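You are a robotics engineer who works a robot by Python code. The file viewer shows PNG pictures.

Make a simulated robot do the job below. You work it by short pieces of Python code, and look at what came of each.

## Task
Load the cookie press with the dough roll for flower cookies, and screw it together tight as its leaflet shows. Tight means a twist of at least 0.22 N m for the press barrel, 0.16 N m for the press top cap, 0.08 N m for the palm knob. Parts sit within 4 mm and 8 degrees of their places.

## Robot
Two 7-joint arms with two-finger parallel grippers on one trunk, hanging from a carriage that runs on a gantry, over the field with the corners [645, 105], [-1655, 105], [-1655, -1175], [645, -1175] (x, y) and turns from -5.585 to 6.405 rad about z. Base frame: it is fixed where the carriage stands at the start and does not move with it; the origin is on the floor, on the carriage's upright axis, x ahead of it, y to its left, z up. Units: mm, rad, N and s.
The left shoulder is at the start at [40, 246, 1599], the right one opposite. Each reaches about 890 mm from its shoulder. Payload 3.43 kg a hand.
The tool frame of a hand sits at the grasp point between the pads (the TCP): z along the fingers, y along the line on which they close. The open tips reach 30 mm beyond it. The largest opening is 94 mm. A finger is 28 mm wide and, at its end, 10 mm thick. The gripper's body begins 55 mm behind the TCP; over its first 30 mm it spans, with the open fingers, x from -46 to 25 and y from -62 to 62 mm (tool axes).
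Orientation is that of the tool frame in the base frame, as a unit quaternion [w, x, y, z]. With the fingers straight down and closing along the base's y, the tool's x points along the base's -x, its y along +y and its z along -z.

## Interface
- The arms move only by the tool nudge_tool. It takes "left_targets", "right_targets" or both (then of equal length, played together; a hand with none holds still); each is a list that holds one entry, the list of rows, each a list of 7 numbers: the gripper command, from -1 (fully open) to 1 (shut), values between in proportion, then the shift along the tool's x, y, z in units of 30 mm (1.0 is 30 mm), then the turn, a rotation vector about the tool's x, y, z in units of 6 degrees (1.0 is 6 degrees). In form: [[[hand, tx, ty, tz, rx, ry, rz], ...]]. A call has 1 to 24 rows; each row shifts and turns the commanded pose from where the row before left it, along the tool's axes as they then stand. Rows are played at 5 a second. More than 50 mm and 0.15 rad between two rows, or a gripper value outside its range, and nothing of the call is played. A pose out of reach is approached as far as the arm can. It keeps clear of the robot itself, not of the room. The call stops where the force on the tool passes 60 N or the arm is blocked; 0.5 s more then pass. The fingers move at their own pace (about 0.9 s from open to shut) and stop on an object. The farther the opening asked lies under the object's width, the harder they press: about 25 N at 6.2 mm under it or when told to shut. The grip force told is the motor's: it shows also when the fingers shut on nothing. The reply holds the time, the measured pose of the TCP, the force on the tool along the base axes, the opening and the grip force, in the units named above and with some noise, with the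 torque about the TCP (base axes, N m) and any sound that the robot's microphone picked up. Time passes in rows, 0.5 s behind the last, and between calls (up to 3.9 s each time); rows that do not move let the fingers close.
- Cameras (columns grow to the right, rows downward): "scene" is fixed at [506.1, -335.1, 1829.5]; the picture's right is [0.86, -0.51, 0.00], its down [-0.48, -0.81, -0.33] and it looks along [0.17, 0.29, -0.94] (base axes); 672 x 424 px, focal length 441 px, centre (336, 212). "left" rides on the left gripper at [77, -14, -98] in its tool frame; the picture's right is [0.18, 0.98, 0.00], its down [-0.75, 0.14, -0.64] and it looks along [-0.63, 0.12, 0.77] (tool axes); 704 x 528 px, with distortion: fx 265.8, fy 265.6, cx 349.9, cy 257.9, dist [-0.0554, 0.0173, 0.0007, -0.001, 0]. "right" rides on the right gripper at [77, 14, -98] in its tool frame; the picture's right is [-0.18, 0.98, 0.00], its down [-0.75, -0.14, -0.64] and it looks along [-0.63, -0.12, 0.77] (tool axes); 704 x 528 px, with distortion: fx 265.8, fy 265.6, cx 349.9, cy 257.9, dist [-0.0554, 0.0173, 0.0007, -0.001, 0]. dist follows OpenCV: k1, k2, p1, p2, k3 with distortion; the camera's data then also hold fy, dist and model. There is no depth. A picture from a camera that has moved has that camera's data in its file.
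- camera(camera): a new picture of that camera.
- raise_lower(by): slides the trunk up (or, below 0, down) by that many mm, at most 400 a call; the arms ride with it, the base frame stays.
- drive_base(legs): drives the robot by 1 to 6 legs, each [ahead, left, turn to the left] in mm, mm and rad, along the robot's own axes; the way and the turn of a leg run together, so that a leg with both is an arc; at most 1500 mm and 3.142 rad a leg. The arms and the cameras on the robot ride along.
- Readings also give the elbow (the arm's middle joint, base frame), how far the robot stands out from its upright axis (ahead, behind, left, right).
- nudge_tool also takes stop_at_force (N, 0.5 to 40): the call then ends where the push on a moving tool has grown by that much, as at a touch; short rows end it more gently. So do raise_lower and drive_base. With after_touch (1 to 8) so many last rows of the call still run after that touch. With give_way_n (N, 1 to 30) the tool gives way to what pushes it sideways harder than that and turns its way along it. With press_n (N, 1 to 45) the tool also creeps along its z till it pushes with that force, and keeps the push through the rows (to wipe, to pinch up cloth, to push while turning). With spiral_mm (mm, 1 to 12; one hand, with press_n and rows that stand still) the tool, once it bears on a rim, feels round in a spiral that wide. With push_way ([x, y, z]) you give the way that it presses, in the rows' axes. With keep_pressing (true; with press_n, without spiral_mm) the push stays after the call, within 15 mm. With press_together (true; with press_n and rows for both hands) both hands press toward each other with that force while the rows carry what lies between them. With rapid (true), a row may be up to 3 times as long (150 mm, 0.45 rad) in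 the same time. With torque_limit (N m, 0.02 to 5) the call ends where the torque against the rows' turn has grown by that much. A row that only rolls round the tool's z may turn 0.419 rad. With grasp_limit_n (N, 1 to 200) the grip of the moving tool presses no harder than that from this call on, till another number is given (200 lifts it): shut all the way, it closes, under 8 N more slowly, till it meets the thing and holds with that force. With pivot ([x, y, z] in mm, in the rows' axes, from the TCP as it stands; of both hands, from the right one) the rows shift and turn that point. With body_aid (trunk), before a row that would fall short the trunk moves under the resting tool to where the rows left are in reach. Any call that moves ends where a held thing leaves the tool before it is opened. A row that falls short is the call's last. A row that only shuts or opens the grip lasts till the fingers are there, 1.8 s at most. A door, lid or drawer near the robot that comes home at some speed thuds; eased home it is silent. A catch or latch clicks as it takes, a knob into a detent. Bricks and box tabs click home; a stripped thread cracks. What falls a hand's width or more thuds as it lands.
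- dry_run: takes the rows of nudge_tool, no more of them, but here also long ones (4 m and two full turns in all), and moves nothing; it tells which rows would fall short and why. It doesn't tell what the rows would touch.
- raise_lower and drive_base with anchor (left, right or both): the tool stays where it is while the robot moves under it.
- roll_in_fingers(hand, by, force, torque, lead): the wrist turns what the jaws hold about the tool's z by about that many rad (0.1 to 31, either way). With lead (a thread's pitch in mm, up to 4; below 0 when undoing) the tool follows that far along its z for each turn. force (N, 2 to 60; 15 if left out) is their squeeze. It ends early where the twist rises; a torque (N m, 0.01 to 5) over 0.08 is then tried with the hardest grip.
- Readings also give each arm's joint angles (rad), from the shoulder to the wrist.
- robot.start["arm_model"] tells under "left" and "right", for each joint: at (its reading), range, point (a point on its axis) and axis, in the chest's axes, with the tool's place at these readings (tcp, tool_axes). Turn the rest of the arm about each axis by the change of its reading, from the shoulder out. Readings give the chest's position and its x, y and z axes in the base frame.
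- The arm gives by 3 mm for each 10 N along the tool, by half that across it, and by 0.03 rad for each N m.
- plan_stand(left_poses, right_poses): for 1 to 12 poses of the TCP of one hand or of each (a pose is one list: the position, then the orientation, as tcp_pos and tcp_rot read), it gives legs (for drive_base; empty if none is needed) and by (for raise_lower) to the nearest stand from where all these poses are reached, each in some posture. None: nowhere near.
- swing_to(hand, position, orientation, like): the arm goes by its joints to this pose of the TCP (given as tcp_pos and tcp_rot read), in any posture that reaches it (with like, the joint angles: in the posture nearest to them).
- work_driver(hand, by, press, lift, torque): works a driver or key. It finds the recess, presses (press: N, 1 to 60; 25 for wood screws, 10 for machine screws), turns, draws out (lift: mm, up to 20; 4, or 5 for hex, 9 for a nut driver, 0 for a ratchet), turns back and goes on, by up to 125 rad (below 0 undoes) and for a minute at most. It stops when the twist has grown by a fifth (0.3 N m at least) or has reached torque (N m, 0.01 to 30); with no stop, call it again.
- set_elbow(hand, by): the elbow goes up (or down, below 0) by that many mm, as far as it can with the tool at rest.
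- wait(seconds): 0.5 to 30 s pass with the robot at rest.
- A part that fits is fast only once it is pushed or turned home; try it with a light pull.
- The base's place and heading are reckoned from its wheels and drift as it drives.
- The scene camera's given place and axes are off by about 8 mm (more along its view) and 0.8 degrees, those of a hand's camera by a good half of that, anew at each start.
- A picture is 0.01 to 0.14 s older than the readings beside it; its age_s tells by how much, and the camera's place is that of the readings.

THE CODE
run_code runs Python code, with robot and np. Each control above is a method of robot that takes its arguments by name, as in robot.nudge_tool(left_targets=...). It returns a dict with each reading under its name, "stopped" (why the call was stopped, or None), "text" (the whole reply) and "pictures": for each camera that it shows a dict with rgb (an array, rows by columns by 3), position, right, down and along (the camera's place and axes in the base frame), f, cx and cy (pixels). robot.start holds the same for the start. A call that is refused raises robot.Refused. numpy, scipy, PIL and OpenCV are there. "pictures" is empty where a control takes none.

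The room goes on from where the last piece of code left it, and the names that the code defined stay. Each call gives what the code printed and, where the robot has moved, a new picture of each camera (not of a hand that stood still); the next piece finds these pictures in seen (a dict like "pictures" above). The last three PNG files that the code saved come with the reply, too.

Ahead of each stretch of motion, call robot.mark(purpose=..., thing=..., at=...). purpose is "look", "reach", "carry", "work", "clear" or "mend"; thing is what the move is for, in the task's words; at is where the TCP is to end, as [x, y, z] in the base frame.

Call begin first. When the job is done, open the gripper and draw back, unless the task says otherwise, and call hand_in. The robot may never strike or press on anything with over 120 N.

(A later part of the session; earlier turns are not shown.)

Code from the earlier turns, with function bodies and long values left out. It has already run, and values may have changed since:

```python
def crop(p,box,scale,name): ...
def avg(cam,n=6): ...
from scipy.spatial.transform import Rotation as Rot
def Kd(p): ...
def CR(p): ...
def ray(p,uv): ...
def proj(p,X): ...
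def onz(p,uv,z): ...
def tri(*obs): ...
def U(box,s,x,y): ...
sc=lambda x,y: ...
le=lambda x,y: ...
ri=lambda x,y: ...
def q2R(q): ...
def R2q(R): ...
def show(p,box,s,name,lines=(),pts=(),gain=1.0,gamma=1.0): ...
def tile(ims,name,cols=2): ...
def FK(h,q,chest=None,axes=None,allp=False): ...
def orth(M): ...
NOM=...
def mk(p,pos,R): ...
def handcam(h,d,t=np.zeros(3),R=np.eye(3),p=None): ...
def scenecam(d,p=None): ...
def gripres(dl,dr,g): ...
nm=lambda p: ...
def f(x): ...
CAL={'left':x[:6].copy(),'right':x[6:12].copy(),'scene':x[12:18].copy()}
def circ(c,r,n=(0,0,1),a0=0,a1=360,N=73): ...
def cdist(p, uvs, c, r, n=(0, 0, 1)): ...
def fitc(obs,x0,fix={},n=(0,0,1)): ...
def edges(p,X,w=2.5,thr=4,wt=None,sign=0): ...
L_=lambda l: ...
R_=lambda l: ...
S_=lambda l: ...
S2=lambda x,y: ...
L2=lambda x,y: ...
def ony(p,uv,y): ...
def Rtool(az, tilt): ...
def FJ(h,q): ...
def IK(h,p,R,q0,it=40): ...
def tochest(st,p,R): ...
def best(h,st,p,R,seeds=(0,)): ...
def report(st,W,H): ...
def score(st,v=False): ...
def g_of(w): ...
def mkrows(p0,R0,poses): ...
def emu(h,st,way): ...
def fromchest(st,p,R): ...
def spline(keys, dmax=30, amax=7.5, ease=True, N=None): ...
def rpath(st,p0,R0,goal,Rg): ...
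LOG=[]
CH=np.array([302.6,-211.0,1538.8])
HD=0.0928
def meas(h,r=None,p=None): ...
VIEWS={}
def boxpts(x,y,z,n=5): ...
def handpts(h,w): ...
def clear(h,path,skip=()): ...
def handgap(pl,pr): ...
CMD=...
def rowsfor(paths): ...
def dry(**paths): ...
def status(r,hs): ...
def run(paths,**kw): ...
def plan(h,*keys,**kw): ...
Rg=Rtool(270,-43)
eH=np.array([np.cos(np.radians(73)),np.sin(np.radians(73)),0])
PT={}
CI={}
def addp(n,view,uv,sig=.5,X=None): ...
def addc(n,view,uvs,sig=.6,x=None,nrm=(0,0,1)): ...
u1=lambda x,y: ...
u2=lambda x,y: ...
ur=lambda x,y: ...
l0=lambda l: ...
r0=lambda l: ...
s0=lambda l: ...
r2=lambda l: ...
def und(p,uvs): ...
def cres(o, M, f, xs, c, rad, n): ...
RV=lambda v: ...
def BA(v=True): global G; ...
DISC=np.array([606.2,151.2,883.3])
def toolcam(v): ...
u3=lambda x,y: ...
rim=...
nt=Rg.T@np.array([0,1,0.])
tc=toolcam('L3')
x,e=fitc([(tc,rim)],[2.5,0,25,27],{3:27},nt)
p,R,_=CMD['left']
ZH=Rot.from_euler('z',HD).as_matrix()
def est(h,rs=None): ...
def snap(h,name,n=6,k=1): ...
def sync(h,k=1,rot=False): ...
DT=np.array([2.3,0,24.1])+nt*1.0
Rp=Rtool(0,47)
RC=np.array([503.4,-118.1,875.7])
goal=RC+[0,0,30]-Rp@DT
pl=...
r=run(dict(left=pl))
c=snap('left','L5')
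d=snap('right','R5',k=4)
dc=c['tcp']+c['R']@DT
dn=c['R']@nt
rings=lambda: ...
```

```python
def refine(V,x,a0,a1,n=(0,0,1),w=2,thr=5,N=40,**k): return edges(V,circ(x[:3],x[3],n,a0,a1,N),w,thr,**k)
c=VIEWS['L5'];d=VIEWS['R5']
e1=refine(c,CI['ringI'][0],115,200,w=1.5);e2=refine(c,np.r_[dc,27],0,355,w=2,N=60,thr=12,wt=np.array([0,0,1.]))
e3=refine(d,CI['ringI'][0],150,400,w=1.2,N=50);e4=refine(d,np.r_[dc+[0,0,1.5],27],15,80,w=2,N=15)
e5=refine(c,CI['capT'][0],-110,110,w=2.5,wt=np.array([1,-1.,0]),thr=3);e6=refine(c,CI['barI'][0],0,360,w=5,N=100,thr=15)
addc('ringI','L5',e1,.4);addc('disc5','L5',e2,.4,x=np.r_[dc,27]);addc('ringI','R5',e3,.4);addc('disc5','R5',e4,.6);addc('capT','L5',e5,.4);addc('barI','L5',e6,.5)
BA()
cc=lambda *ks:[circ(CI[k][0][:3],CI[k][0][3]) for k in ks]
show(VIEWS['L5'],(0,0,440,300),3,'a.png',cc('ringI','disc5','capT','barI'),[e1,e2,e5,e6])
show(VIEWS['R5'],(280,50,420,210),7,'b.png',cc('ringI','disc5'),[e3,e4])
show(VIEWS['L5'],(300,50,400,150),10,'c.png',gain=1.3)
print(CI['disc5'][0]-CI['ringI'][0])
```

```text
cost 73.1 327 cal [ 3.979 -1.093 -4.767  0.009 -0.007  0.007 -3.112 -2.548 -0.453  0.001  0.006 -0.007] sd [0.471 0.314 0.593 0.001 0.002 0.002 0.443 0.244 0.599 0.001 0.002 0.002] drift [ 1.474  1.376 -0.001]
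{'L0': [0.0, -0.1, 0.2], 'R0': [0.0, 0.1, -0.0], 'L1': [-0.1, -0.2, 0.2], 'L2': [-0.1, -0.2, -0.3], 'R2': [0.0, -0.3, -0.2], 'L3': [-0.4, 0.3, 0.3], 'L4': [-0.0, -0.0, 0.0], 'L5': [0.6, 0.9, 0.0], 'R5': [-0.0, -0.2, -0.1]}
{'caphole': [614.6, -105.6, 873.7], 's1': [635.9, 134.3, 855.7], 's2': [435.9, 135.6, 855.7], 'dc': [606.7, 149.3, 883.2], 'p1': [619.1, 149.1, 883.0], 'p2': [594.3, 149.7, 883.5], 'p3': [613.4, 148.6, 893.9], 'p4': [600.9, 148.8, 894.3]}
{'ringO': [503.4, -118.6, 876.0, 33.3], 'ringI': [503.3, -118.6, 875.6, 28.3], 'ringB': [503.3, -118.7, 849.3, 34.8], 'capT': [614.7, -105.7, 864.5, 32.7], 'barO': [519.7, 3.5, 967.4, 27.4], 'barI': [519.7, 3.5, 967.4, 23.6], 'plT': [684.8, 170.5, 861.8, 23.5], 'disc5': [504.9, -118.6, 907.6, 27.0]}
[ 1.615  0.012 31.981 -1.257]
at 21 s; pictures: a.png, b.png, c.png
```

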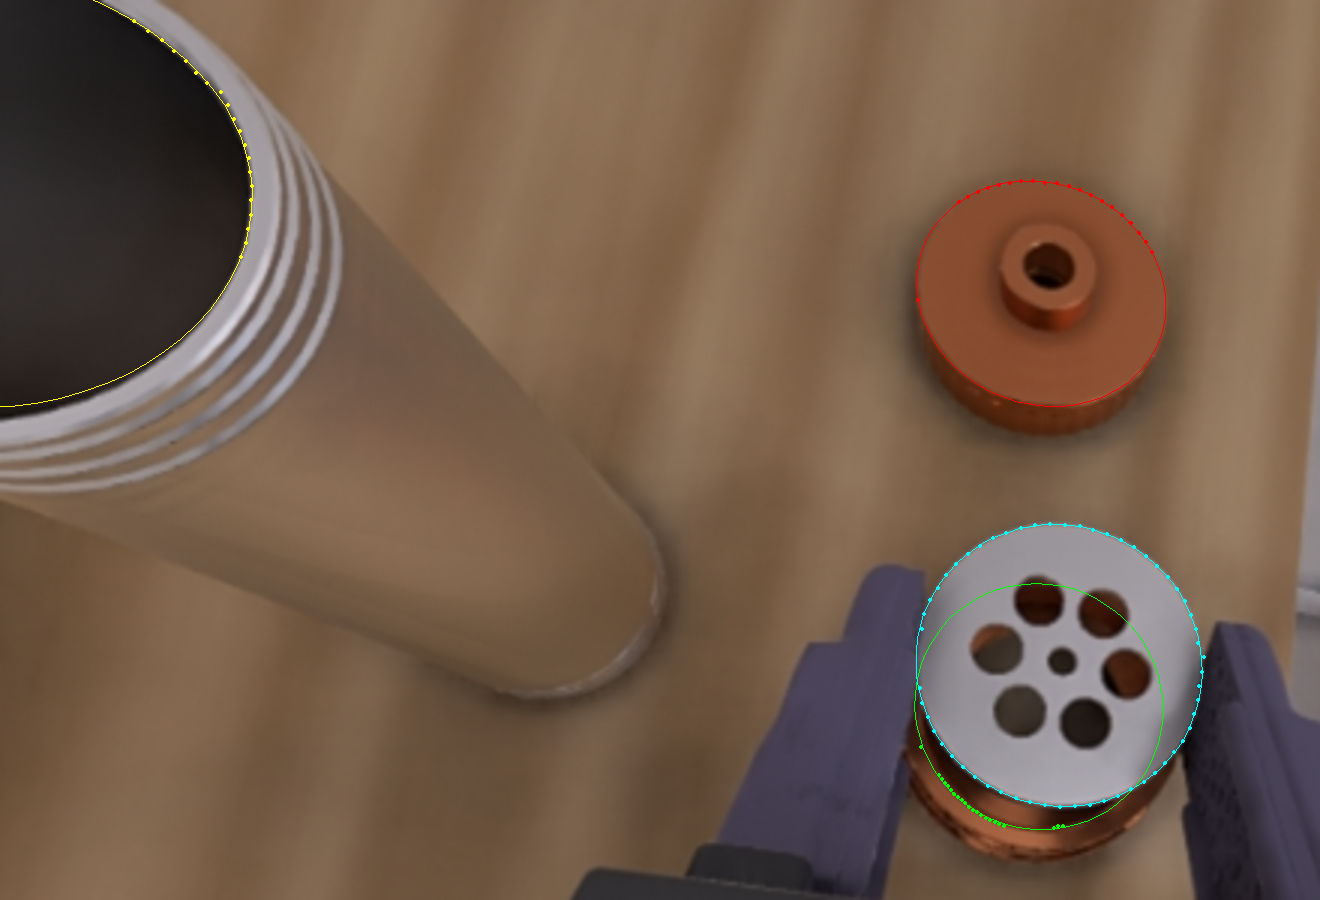

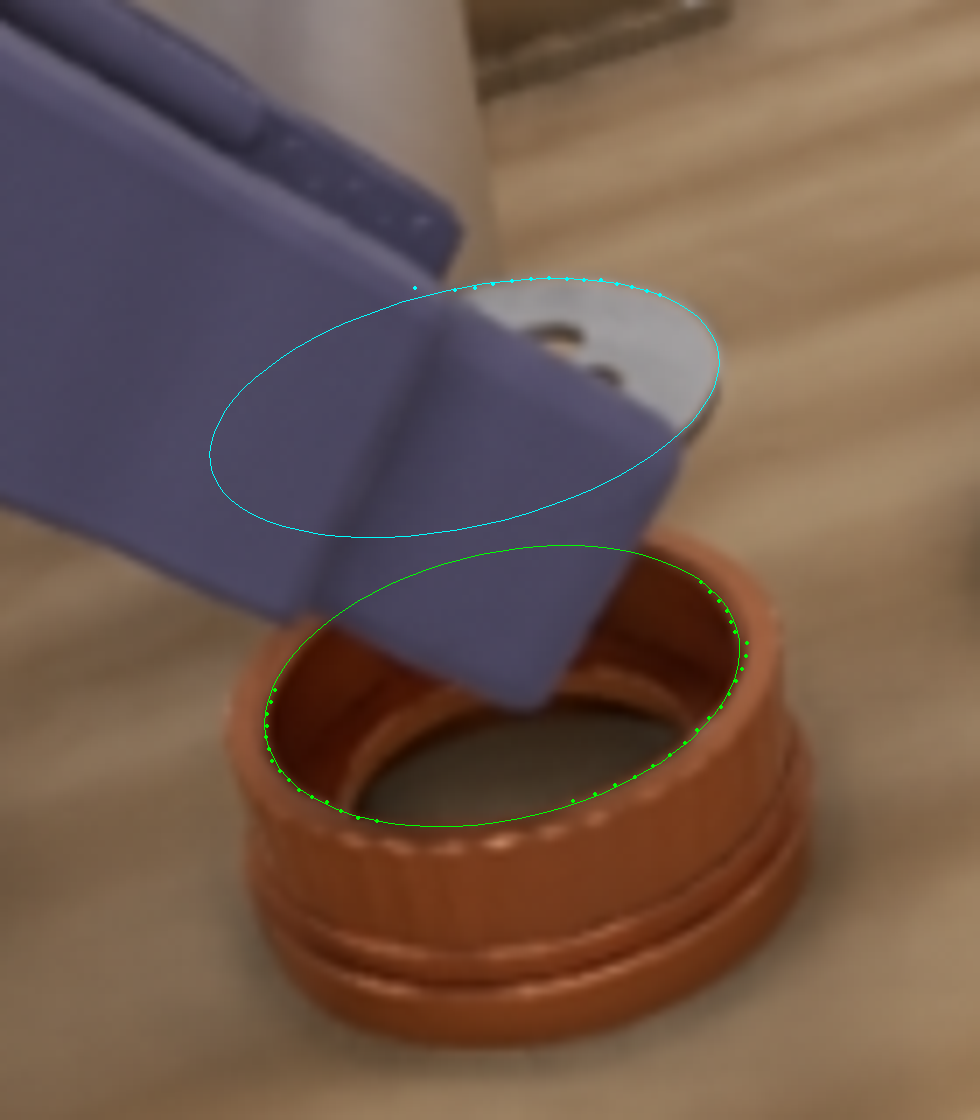

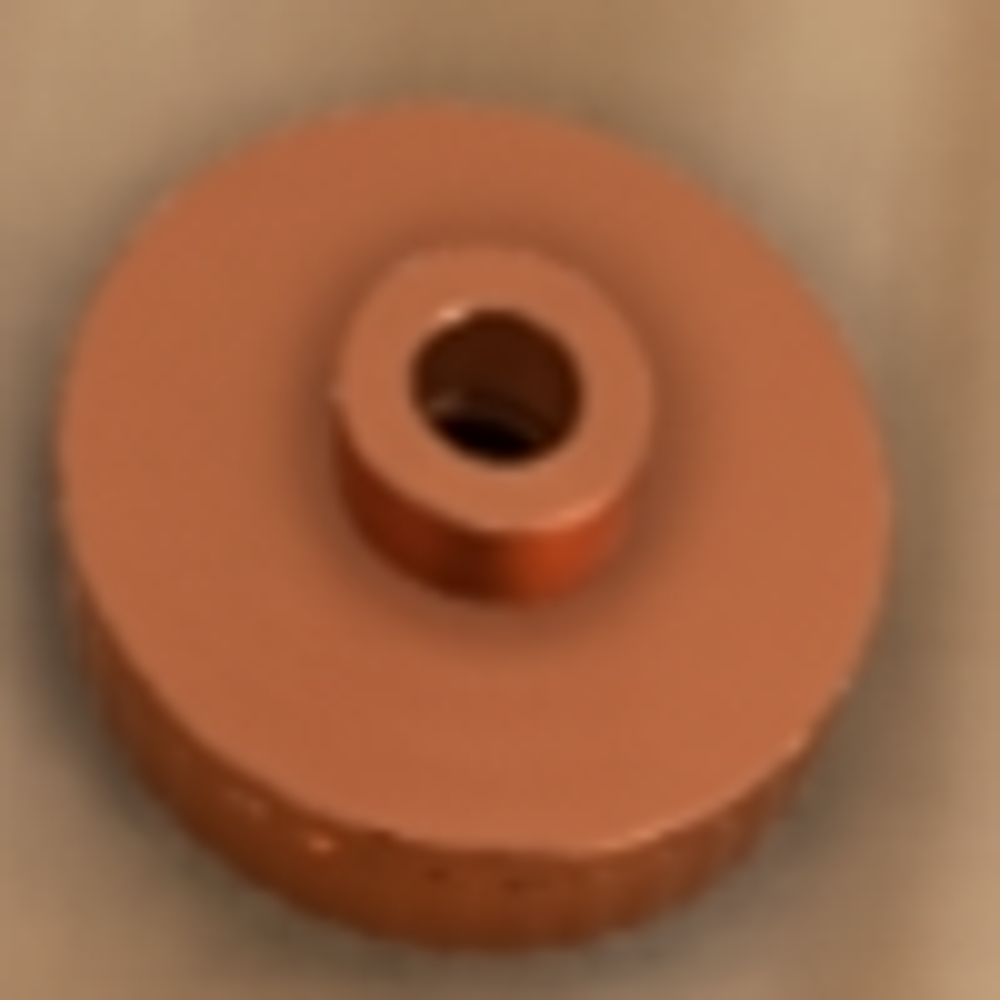

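```python
p,R,w=CMD['left']
r=run(dict(left=plan('left',(p+[-1.6,0,-14.7],R,0),dmax=6)),stop_at_force=4)
c=snap('left','L6');d=snap('right','R6',k=5)
x5=CI['disc5'][0];V5=VIEWS['L5'];x6=np.r_[c['position']+CR(c)@CR(V5).T@(x5[:3]-V5['position']),27]
d=mk(d,VIEWS['R5']['position'],CR(VIEWS['R5']));VIEWS.pop('R6')
print(x6-CI['ringI'][0])
show(c,(270,150,440,290),7,'a.png',cc('ringO','ringI')+[circ(x6[:3],27)],gain=1.2)
show(d,(280,50,420,210),7,'b.png',cc('ringO','ringI')+[circ(x6[:3],27)],gain=1.2)
```

```text
t 22.4 stopped: stopped in row 4 (left hand): the force on the tool changed by as much as was asked; the commanded pose now lies on the row's line, as far along as the tool got {"left joints allow a turn about the tool's z of": [6.283, 0.0], 'stopped in row 4 (left hand)': "the force on the tool changed by as much as was asked; the commanded pose now lies on the row's line, as far along as the tool got"} chest [303.9, -209.9, 1538.6]
  left [ 484.3 -118.5  907.2] err [ 1.7 -0.4  0.4] rot [-0.36 -0.03 -0.03] F [-1.1, -0.9, 2.1] M [-0.01, -0.01, 0.0] open 53.3 grip 11.0 q [-0.831, -0.15, -0.323, 1.627, 0.239, 0.014, 2.913]
  right [ 466.6 -237.9  900.8] err [-0.4  0.6  0.8] rot [ 0.09  0.13 -0.02] F [0.2, -0.4, -0.4] M [-0.01, -0.02, -0.01] open 94.2 grip 0.0 q [-0.426, -0.03, 0.197, 1.058, -1.288, 0.03, 2.243]
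L6 tcp [ 484.1 -118.8  907.9]
R6 tcp [ 467.  -238.1  900.8]
[ 0.547 -0.146 17.355 -1.288]
at 22 s; pictures: scene, left, a.png, b.png
```

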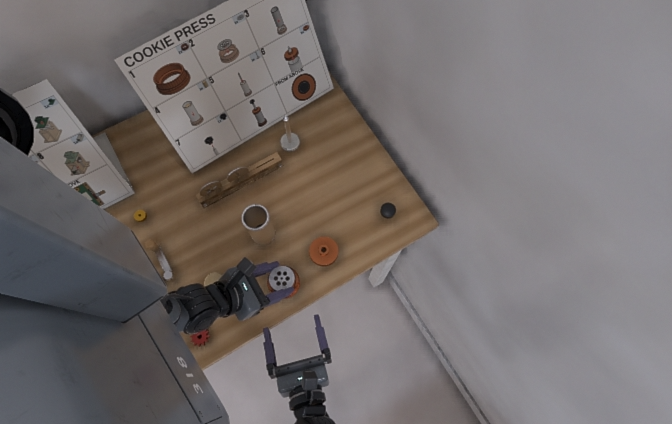

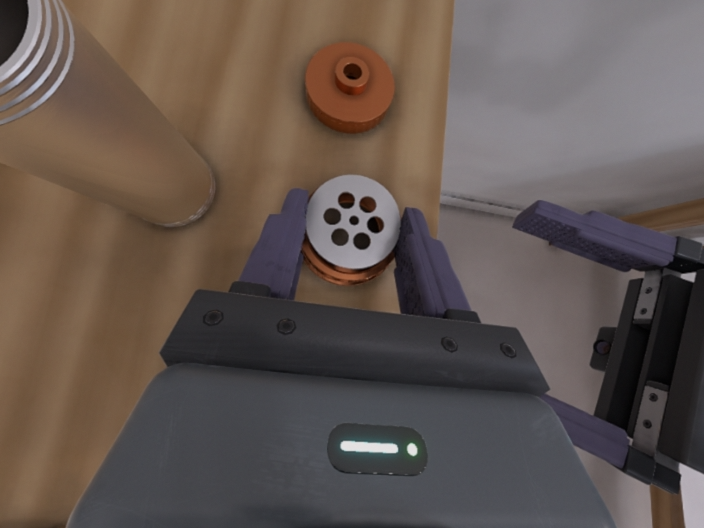

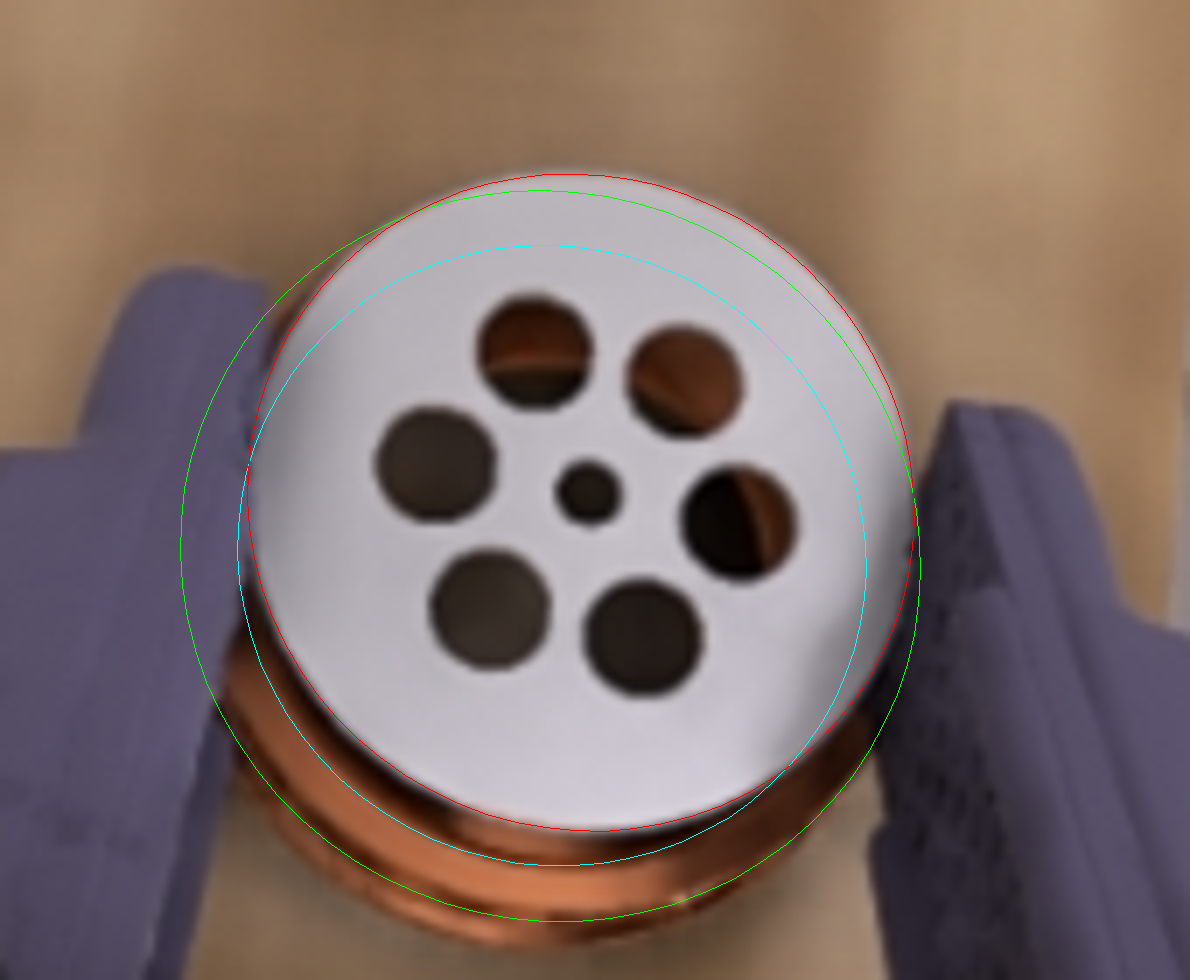

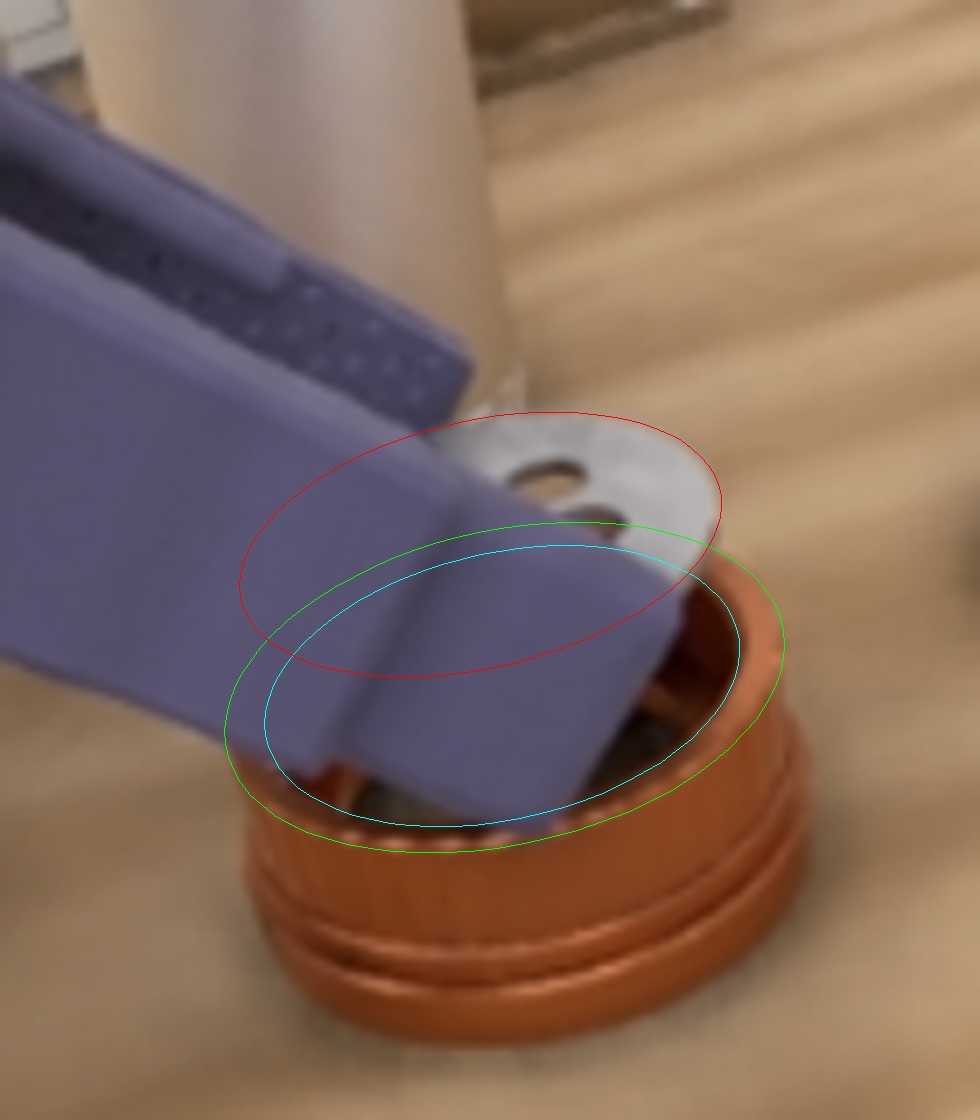

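```python
p=sync('left');R=CMD['left'][1];q=p+[-.4,0,1.3]
r=run(dict(left=[(q,R,0),(q,R,0),(q,R,62)]))
c=snap('left','tmp');pp,_=avg('right');d=mk(pp,VIEWS['R5']['position'],CR(VIEWS['R5']));VIEWS.pop('tmp')
show(c,(270,150,440,290),6,'a.png',gain=1.2)
show(d,(280,90,420,210),7,'b.png',gain=1.2)
```

```text
t 23.4 stopped: None {'left_mean force': [0.17, 0.12, -0.23], 'right_mean force': [0.07, 0.06, -0.02], "left joints allow a turn about the tool's z of": [6.283, 0.0]} chest [303.9, -209.9, 1538.6]
  left [ 483.9 -117.2  908.9] err [ 0.2  1.6 -0.3] rot [-0.32  0.08 -0.14] F [0.6, -1.3, 0.1] M [-0.04, -0.03, 0.03] open 62.1 grip 0.0 q [-0.834, -0.15, -0.323, 1.632, 0.239, 0.01, 2.911]
  right [ 466.5 -237.8  900.9] err [-0.5  0.7  0.9] rot [-0.03  0.13 -0.13] F [-0.6, 0.2, 0.1] M [-0.02, 0.01, -0.01] open 94.2 grip 0.0 q [-0.426, -0.03, 0.197, 1.058, -1.288, 0.03, 2.243]
tmp tcp [ 483.7 -118.   909.2]
at 23 s; pictures: scene, left, a.png, b.png
```

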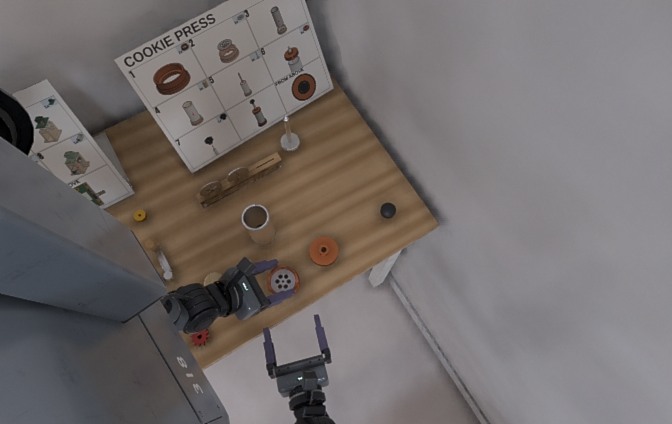

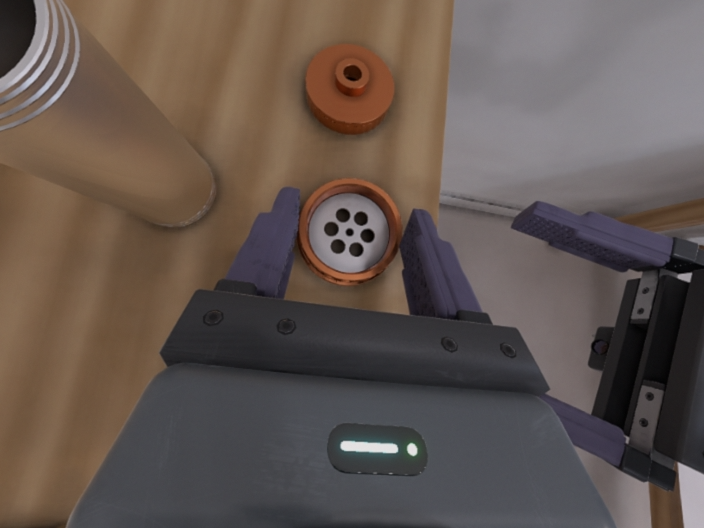

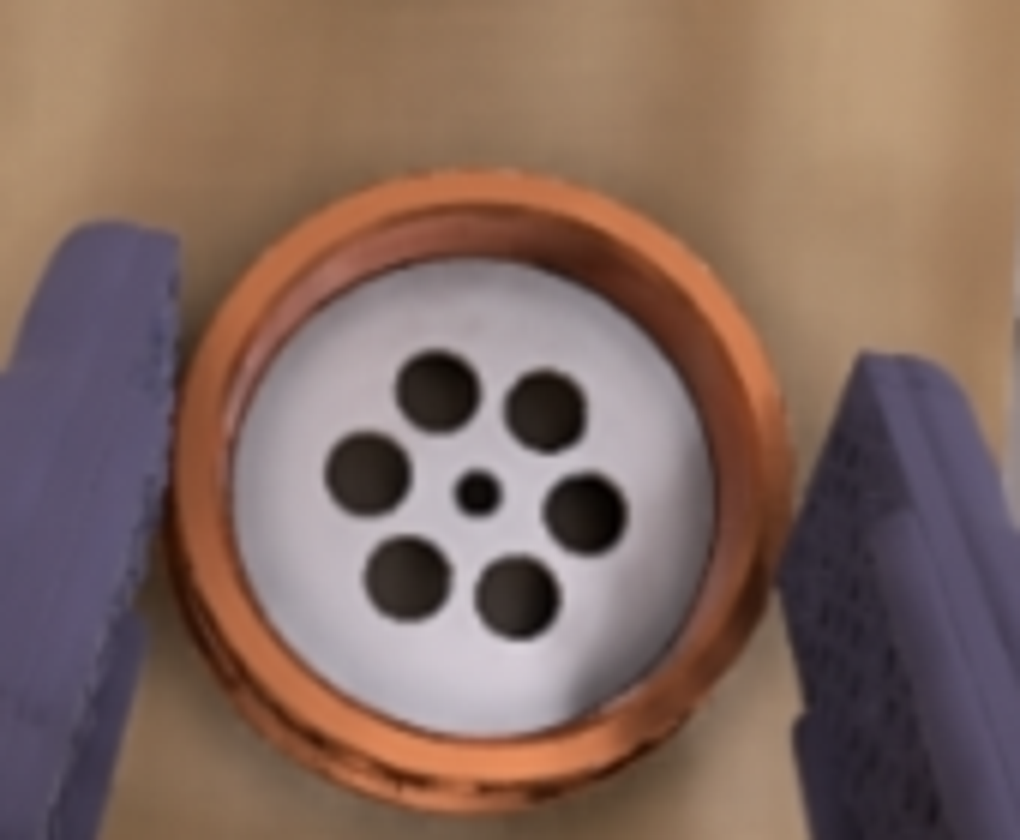

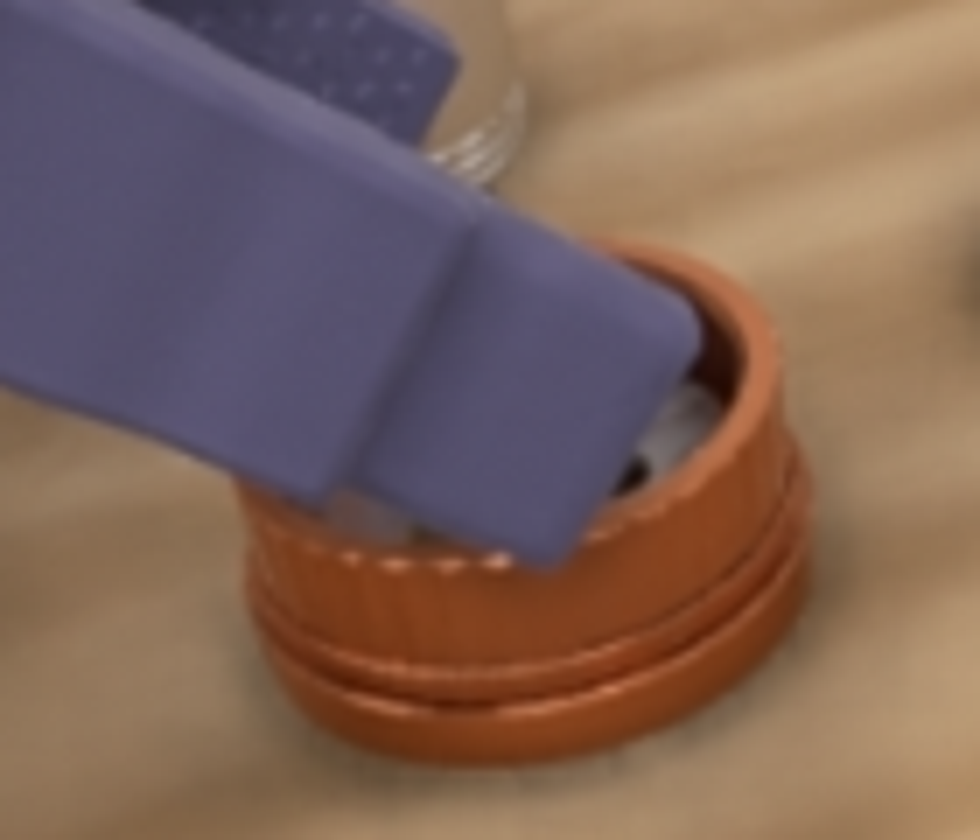

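```python
VIEWS['L7']=c;VIEWS.pop('L6');VIEWS.pop('L4')
e1=refine(c,CI['ringI'][0],0,355,w=1.5,N=60);e2=refine(c,np.array([503.3,-118.6,862,27]),-100,100,w=2,N=40,thr=10,wt=np.array([0,0,1.]))
addc('ringI','L7',e1,.5)
hs=[U((270,150),6,*a) for a in[(437,391),(545,411),(585,514),(518,597),(407,577),(367,474)]]
rp=np.linalg.norm(PT['p1'][0]-PT['p2'][0])/2
for z in(858,862,866):
    X=np.array([onz(c,u,z) for u in hs]);print(z,X.mean(0).round(1),np.linalg.norm(X-X.mean(0),axis=1).round(2),rp)
BA()
print(fitc([(VIEWS['L7'],e2)],[503,-118,862,27],{3:27}))
RH=Rtool(73,73);RC=CI['ringI'][0][:3].copy();BAR=CI['barI'][0][:3].copy();RB=Rtool(285,0)
hold=np.r_[RC[:2],881.5]-eH*18
pl=plan('left',((478,-112,975),Rtool(-12,36),75),((500,-50,1018),Rtool(-45,14),80),((BAR[0],BAR[1],1012),RB,80))
sync('right',5)
pr=[CMD['right']]*6+plan('right',(hold-eH*45+[0,0,5],RH,88),(hold,RH,84),N=len(pl)-6)
print(len(pl),clear('left',pl),clear('right',pr),handgap(pl,pr));dry(left=pl,right=pr)
print(handgap([(np.r_[RC[:2],969],Rtool(a,0),70) for a in range(0,360,15)],pr[-1:]))
```

```text
858 [ 504.6 -119.7  858. ] [12.94 12.91 12.9  12.96 12.83 12.91] 12.451686457957912
862 [ 503.7 -119.3  862. ] [12.65 12.63 12.61 12.67 12.55 12.63] 12.451686457957912
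866 [ 502.8 -119.   866. ] [12.36 12.34 12.32 12.38 12.26 12.34] 12.451686457957912
cost 80.5 355 cal [ 3.993 -1.126 -4.879  0.009 -0.007  0.007 -3.119 -2.533 -0.583  0.001  0.007 -0.007] sd [0.458 0.311 0.567 0.001 0.002 0.002 0.431 0.244 0.576 0.001 0.002 0.002] drift [ 1.568  1.252 -0.001]
{'L0': [0.0, -0.1, 0.2], 'R0': [0.1, 0.1, -0.0], 'L1': [-0.1, -0.3, 0.2], 'L2': [-0.0, -0.2, -0.3], 'R2': [0.1, -0.2, -0.2], 'L3': [-0.3, 0.3, 0.3], 'L5': [0.8, 0.8, 0.1], 'R5': [0.1, -0.2, -0.0], 'L7': [-0.4, 0.0, -0.1]}
{'caphole': [614.7, -105.7, 873.8], 's1': [636.0, 134.2, 855.8], 's2': [436.0, 135.5, 855.8], 'dc': [606.7, 149.2, 883.3], 'p1': [619.2, 149.0, 883.1], 'p2': [594.3, 149.6, 883.6], 'p3': [613.5, 148.5, 894.1], 'p4': [601.0, 148.7, 894.5]}
{'ringO': [503.6, -118.7, 876.0, 33.3], 'ringI': [503.4, -118.7, 875.7, 28.3], 'ringB': [503.4, -118.7, 849.4, 34.8], 'capT': [614.8, -105.7, 864.6, 32.7], 'barO': [519.8, 3.4, 967.6, 27.4], 'barI': [519.8, 3.4, 967.5, 23.6], 'plT': [684.8, 170.2, 862.0, 23.5], 'disc5': [505.0, -118.6, 907.7, 27.0]}
(array([ 502.8, -119.3,  864.1,   27. ]), 0.18)
14 {'ring': 17.7, 'barrel': 17.1, 'dough': 28.7} {'table': 3.1, 'ring': 7.8, 'cap': 29.9} 42.6
dry: every row is in reach
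19.9
at 23 s; pictures: scene
```

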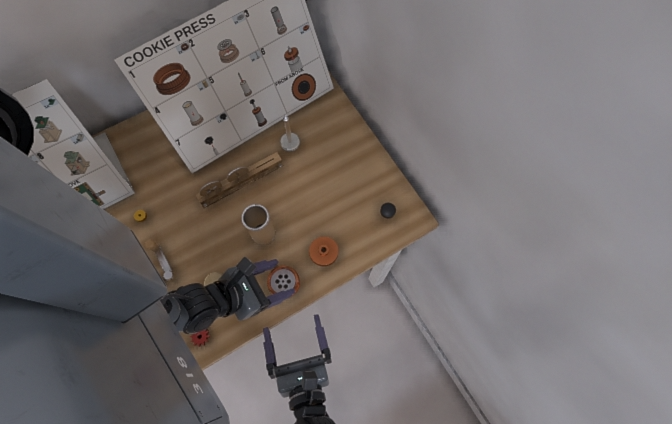

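```python
robot.mark(purpose="reach",thing="press barrel",at=[float(BAR[0]),float(BAR[1]),957])
r=run(dict(left=pl,right=pr))
c=snap('left','L8');d=snap('right','R8')
show(c,(230,0,470,300),4,'a.png',cc('barO','barI','ringI'),gain=1.2)
show(d,(230,130,490,310),5,'b.png',cc('ringO','ringI'),gain=1.2)
```

```text
t 26.8 stopped: None {"left joints allow a turn about the tool's z of": [2.443, -1.745], "right joints allow a turn about the tool's z of": [0.349, -6.283]} chest [303.9, -209.9, 1538.9]
  left [ 519.5    5.2 1011.9] err [-0.3  1.8 -0.1] rot [-0.14 -0.18  0.21] F [0.4, -0.8, -0.6] M [0.0, 0.0, 0.01] open 79.2 grip 0.1 q [-0.562, 0.065, -0.099, 2.129, -0.379, -1.562, 2.241]
  right [ 499.9 -136.1  880.6] err [ 1.7 -0.2 -0.9] rot [ 0.07  0.34 -0.15] F [-0.1, 0.1, 0.1] M [0.01, 0.02, -0.03] open 84.1 grip 0.0 q [-0.304, -0.154, 0.075, 0.909, -1.07, -0.014, 2.19]
L8 tcp [ 519.5    4.7 1012. ]
R8 tcp [ 499.4 -136.5  880.7]
at 27 s; pictures: scene, right, left, a.png, b.png
```

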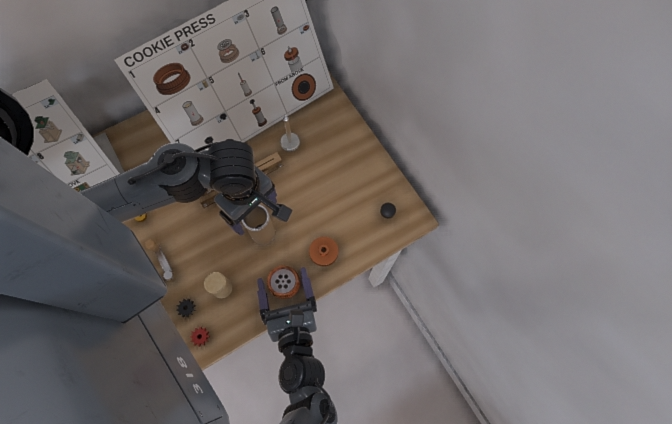

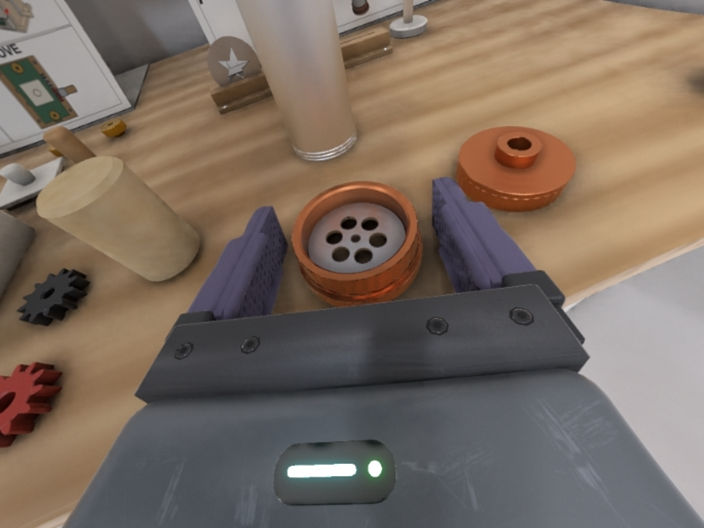

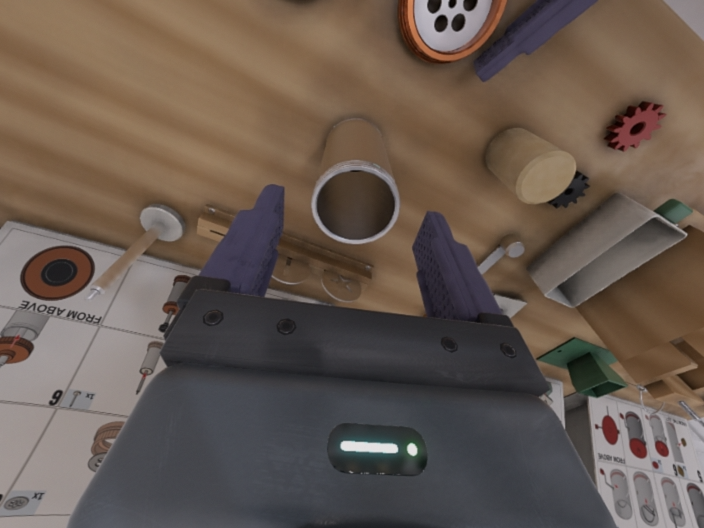

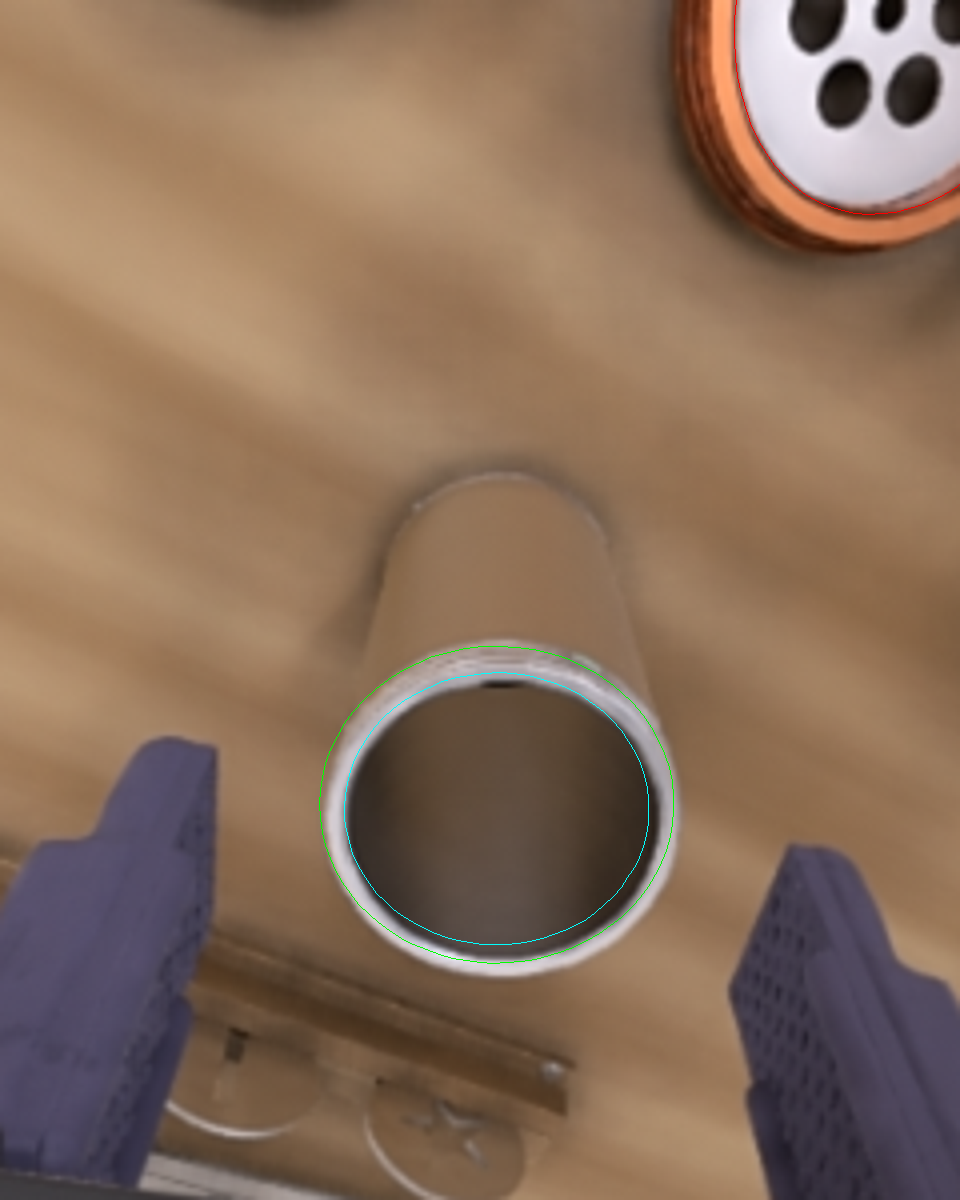

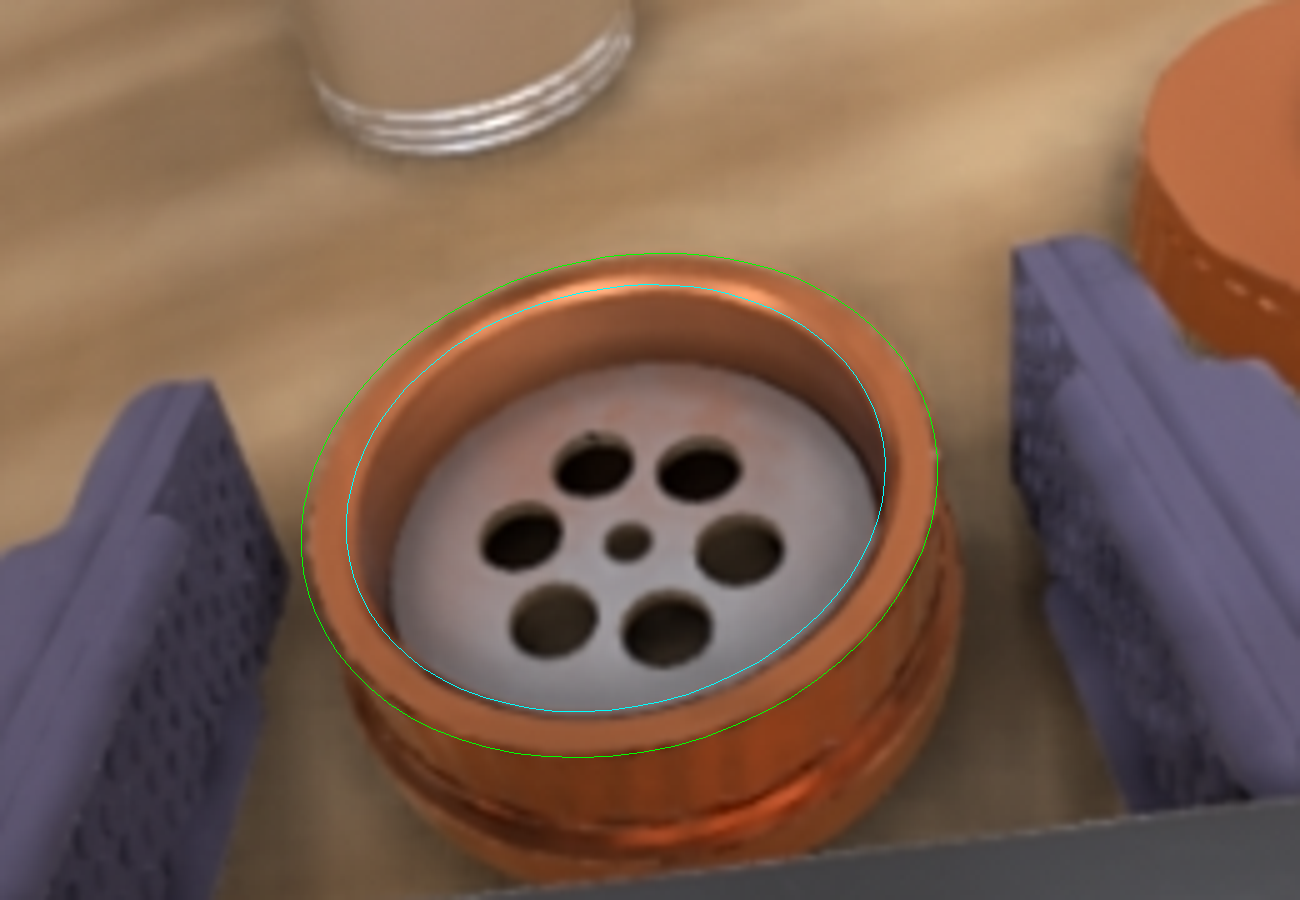

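```python
x=CI['barI'][0]+[-.5,.8,2,0]
e1=refine(c,x,0,355,w=2,N=60,thr=10);addc('barI','L8',e1,.4)
x=CI['barO'][0]+[-.5,.8,2,0];e2=refine(c,x,20,200,w=1.8,N=40,thr=8);addc('barO','L8',e2,.4)
e3=refine(d,CI['ringI'][0],190,320,w=1.5,N=30);addc('ringI','R8',e3,.5)
e4=refine(d,CI['ringO'][0],-10,160,w=1.5,N=30,wt=np.array([1,-1.,0]),thr=3);addc('ringO','R8',e4,.5)
h8=[U((230,130),5,*a) for a in[(739,549),(667,627),(553,620),(522,536),(594,463),(699,468)]]
print([onz(d,u,864).round(1) for u in h8]);print([onz(VIEWS['L7'],u,864).round(1) for u in hs])
hl=[U((230,0),4,*a) for a in[(843,94),(913,91)]];print([onz(c,u,864).round(1) for u in hl])
H7=np.array([onz(VIEWS['L7'],u,864) for u in hs])
for i,u in enumerate(hs):addp('h%d'%i,'L7',u,.8)
for V,n,us in((d,'R8',h8),(c,'L8',hl)):
    for u in us: addp('h%d'%np.argmin(np.linalg.norm(H7-onz(V,u,864),axis=1)),n,u,.8)
addp('s2','L8',U((230,0),4,552,1071),.7)
BA()
c=VIEWS['L8'];d=VIEWS['R8']
tile([show(c,(470,110,600,220),5,None,[circ((382,-60.5,918),22),circ((382,-60.5,850),22)]),show(c,(70,195,200,305),5,None,cc('plT'))],'a.png')
show(d,(20,140,220,300),5,'b.png',[circ((382,-60.5,918),22),circ((382,-60.5,850),22)])
def vt(V):
    h=V['h'];R=CR(V)@(RV(CAL[h][3:])@NOM[h][1]).T;return V['position']-R@(NOM[h][0]+CAL[h][:3]),R
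for V,k in((c,'barI'),(d,'ringI')):
    t,R=vt(V);print(t,R.T@(CI[k][0][:3]-t))
```

```text
[array([ 514.2, -125.3,  864. ]), array([ 503.4, -131.2,  864. ]), array([ 492.6, -124.8,  864. ]), array([ 493.1, -112.2,  864. ]), array([ 504.2, -106. ,  864. ]), array([ 514.7, -112.6,  864. ])]
[array([ 513.7, -113.1,  864. ]), array([ 513.4, -125.6,  864. ]), array([ 502.3, -131.6,  864. ]), array([ 491.8, -125.2,  864. ]), array([ 492.2, -112.6,  864. ]), array([ 503. , -106.6,  864. ])]
[array([ 503.5, -106.4,  864. ]), array([ 492.4, -112.3,  864. ])]
cost 103.8 510 cal [ 4.461 -1.324 -4.978  0.008 -0.009  0.006 -2.702 -2.414 -0.675  0.002  0.005 -0.007] sd [0.417 0.284 0.511 0.001 0.002 0.002 0.395 0.231 0.521 0.001 0.002 0.002] drift [ 1.397  0.845 -0.   ]
{'L0': [-0.1, -0.1, 0.2], 'R0': [0.1, 0.2, -0.0], 'L1': [0.0, -0.2, 0.2], 'L2': [-0.1, -0.2, -0.3], 'R2': [0.1, -0.3, -0.3], 'L3': [-0.4, 0.3, 0.3], 'L5': [0.6, 0.8, 0.2], 'R5': [0.1, -0.3, -0.0], 'L7': [-0.4, 0.1, 0.1], 'L8': [0.3, -0.2, -0.7], 'R8': [-0.3, 0.2, 0.2]}
{'caphole': [614.8, -105.7, 873.8], 's1': [636.0, 134.7, 855.4], 's2': [435.8, 135.0, 855.0], 'dc': [606.7, 149.5, 883.1], 'p1': [619.2, 149.4, 882.8], 'p2': [594.2, 149.8, 883.4], 'p3': [613.4, 148.8, 893.9], 'p4': [600.9, 149.0, 894.3], 'h0': [514.1, -113.0, 864.9], 'h1': [513.7, -125.5, 864.7], 'h2': [502.8, -131.4, 864.8], 'h3': [492.1, -125.0, 864.9], 'h4': [492.7, -112.4, 864.6], 'h5': [503.7, -106.5, 864.8]}
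{'ringO': [503.6, -118.8, 876.0, 33.1], 'ringI': [503.4, -118.6, 875.8, 28.4], 'ringB': [503.4, -118.8, 849.4, 34.8], 'capT': [614.9, -105.7, 864.6, 32.8], 'barO': [518.7, 3.8, 968.9, 27.4], 'barI': [518.9, 3.8, 968.4, 24.3], 'plT': [685.2, 171.3, 861.4, 23.7], 'disc5': [505.1, -118.6, 907.7, 27.1]}
[ 519.801    4.553 1011.253] [ 0.429  1.173 42.871]
[ 499.154 -136.352  880.949] [ 0.363 -1.115 18.902]
at 27 s; pictures: a.png, b.png
```

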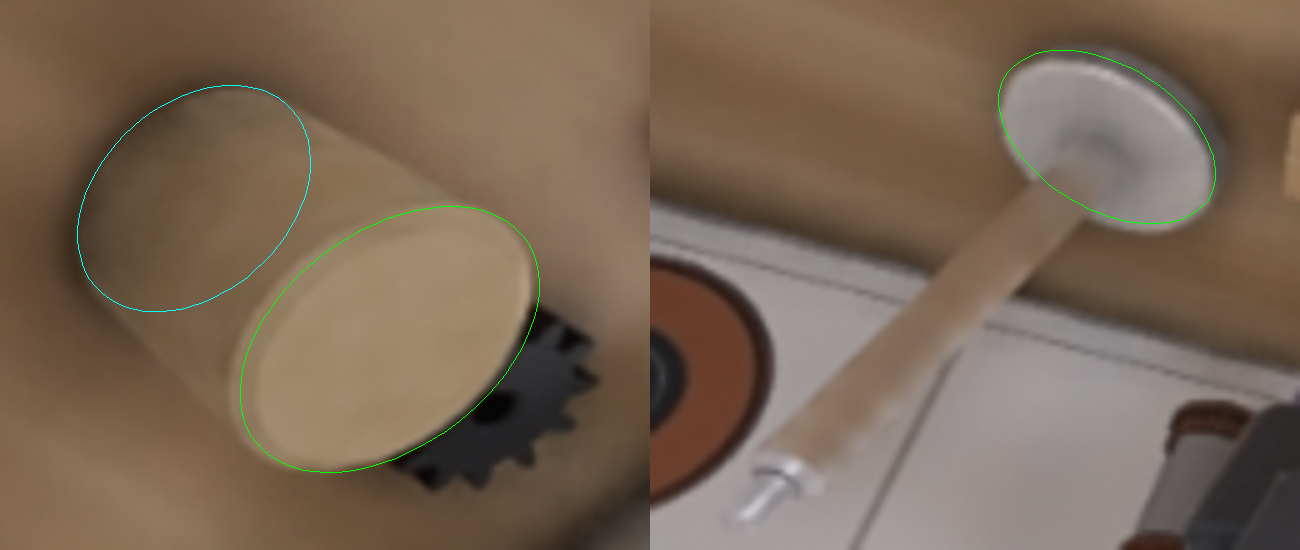

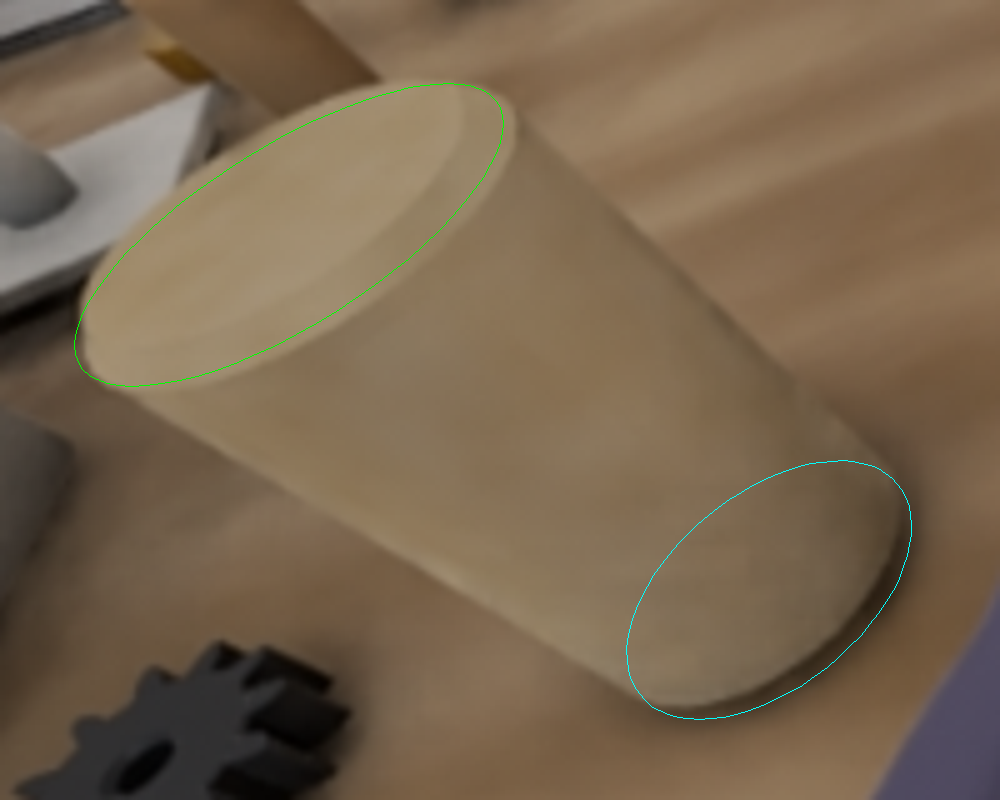

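```python
BAR=CI['barI'][0][:3].copy();RC=CI['ringI'][0][:3].copy()
CMD['left']=(vt(c)[0],RB,80);CMD['right']=(vt(d)[0],RH,84)
pl=plan('left',((BAR[0],BAR[1],958),RB,68),dmax=16);pl+=[(pl[-1][0],RB,68),(pl[-1][0],RB,0)]
hp=CMD['right'][0]+RH[:,1]*-1.1+[0,0,.5]
pr=[(hp,RH,76)]*2+[(hp,RH,0)]*(len(pl)-2)
r=run(dict(left=pl,right=pr),grasp_limit_n=200)
c=snap('left','L9');d=snap('right','R9')
show(c,(230,100,490,320),5,'a.png',cc('barO','barI'),gain=1.2)
show(d,(230,130,490,310),5,'b.png',cc('ringO','ringI'),gain=1.2)
```

```text
t 29.4 stopped: None {'left_mean force': [-0.02, 0.03, 0.14], 'right_mean force': [0.16, -0.12, 0.3], "left joints allow a turn about the tool's z of": [6.283, -2.269], "right joints allow a turn about the tool's z of": [0.349, -6.283]} chest [303.9, -209.9, 1538.9]
  left [519.3   3.8 957.9] err [ 0.4  0.  -0.1] rot [0.07 0.09 0.11] F [-0.5, -0.6, 0.0] M [0.01, -0.03, -0.01] open 54.4 grip 24.9 q [-0.517, 0.159, -0.178, 1.962, -0.325, -1.421, 2.297]
  right [ 498.2 -135.8  882.2] err [0.1 0.2 0.8] rot [ 0.01  0.41 -0.11] F [0.0, 0.0, 0.2] M [0.07, -0.01, 0.01] open 66.4 grip 24.4 q [-0.309, -0.155, 0.075, 0.918, -1.07, -0.017, 2.192]
L9 tcp [518.9   3.6 958. ]
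R9 tcp [ 498.4 -136.4  882. ]
at 29 s; pictures: scene, right, left, a.png, b.png
```

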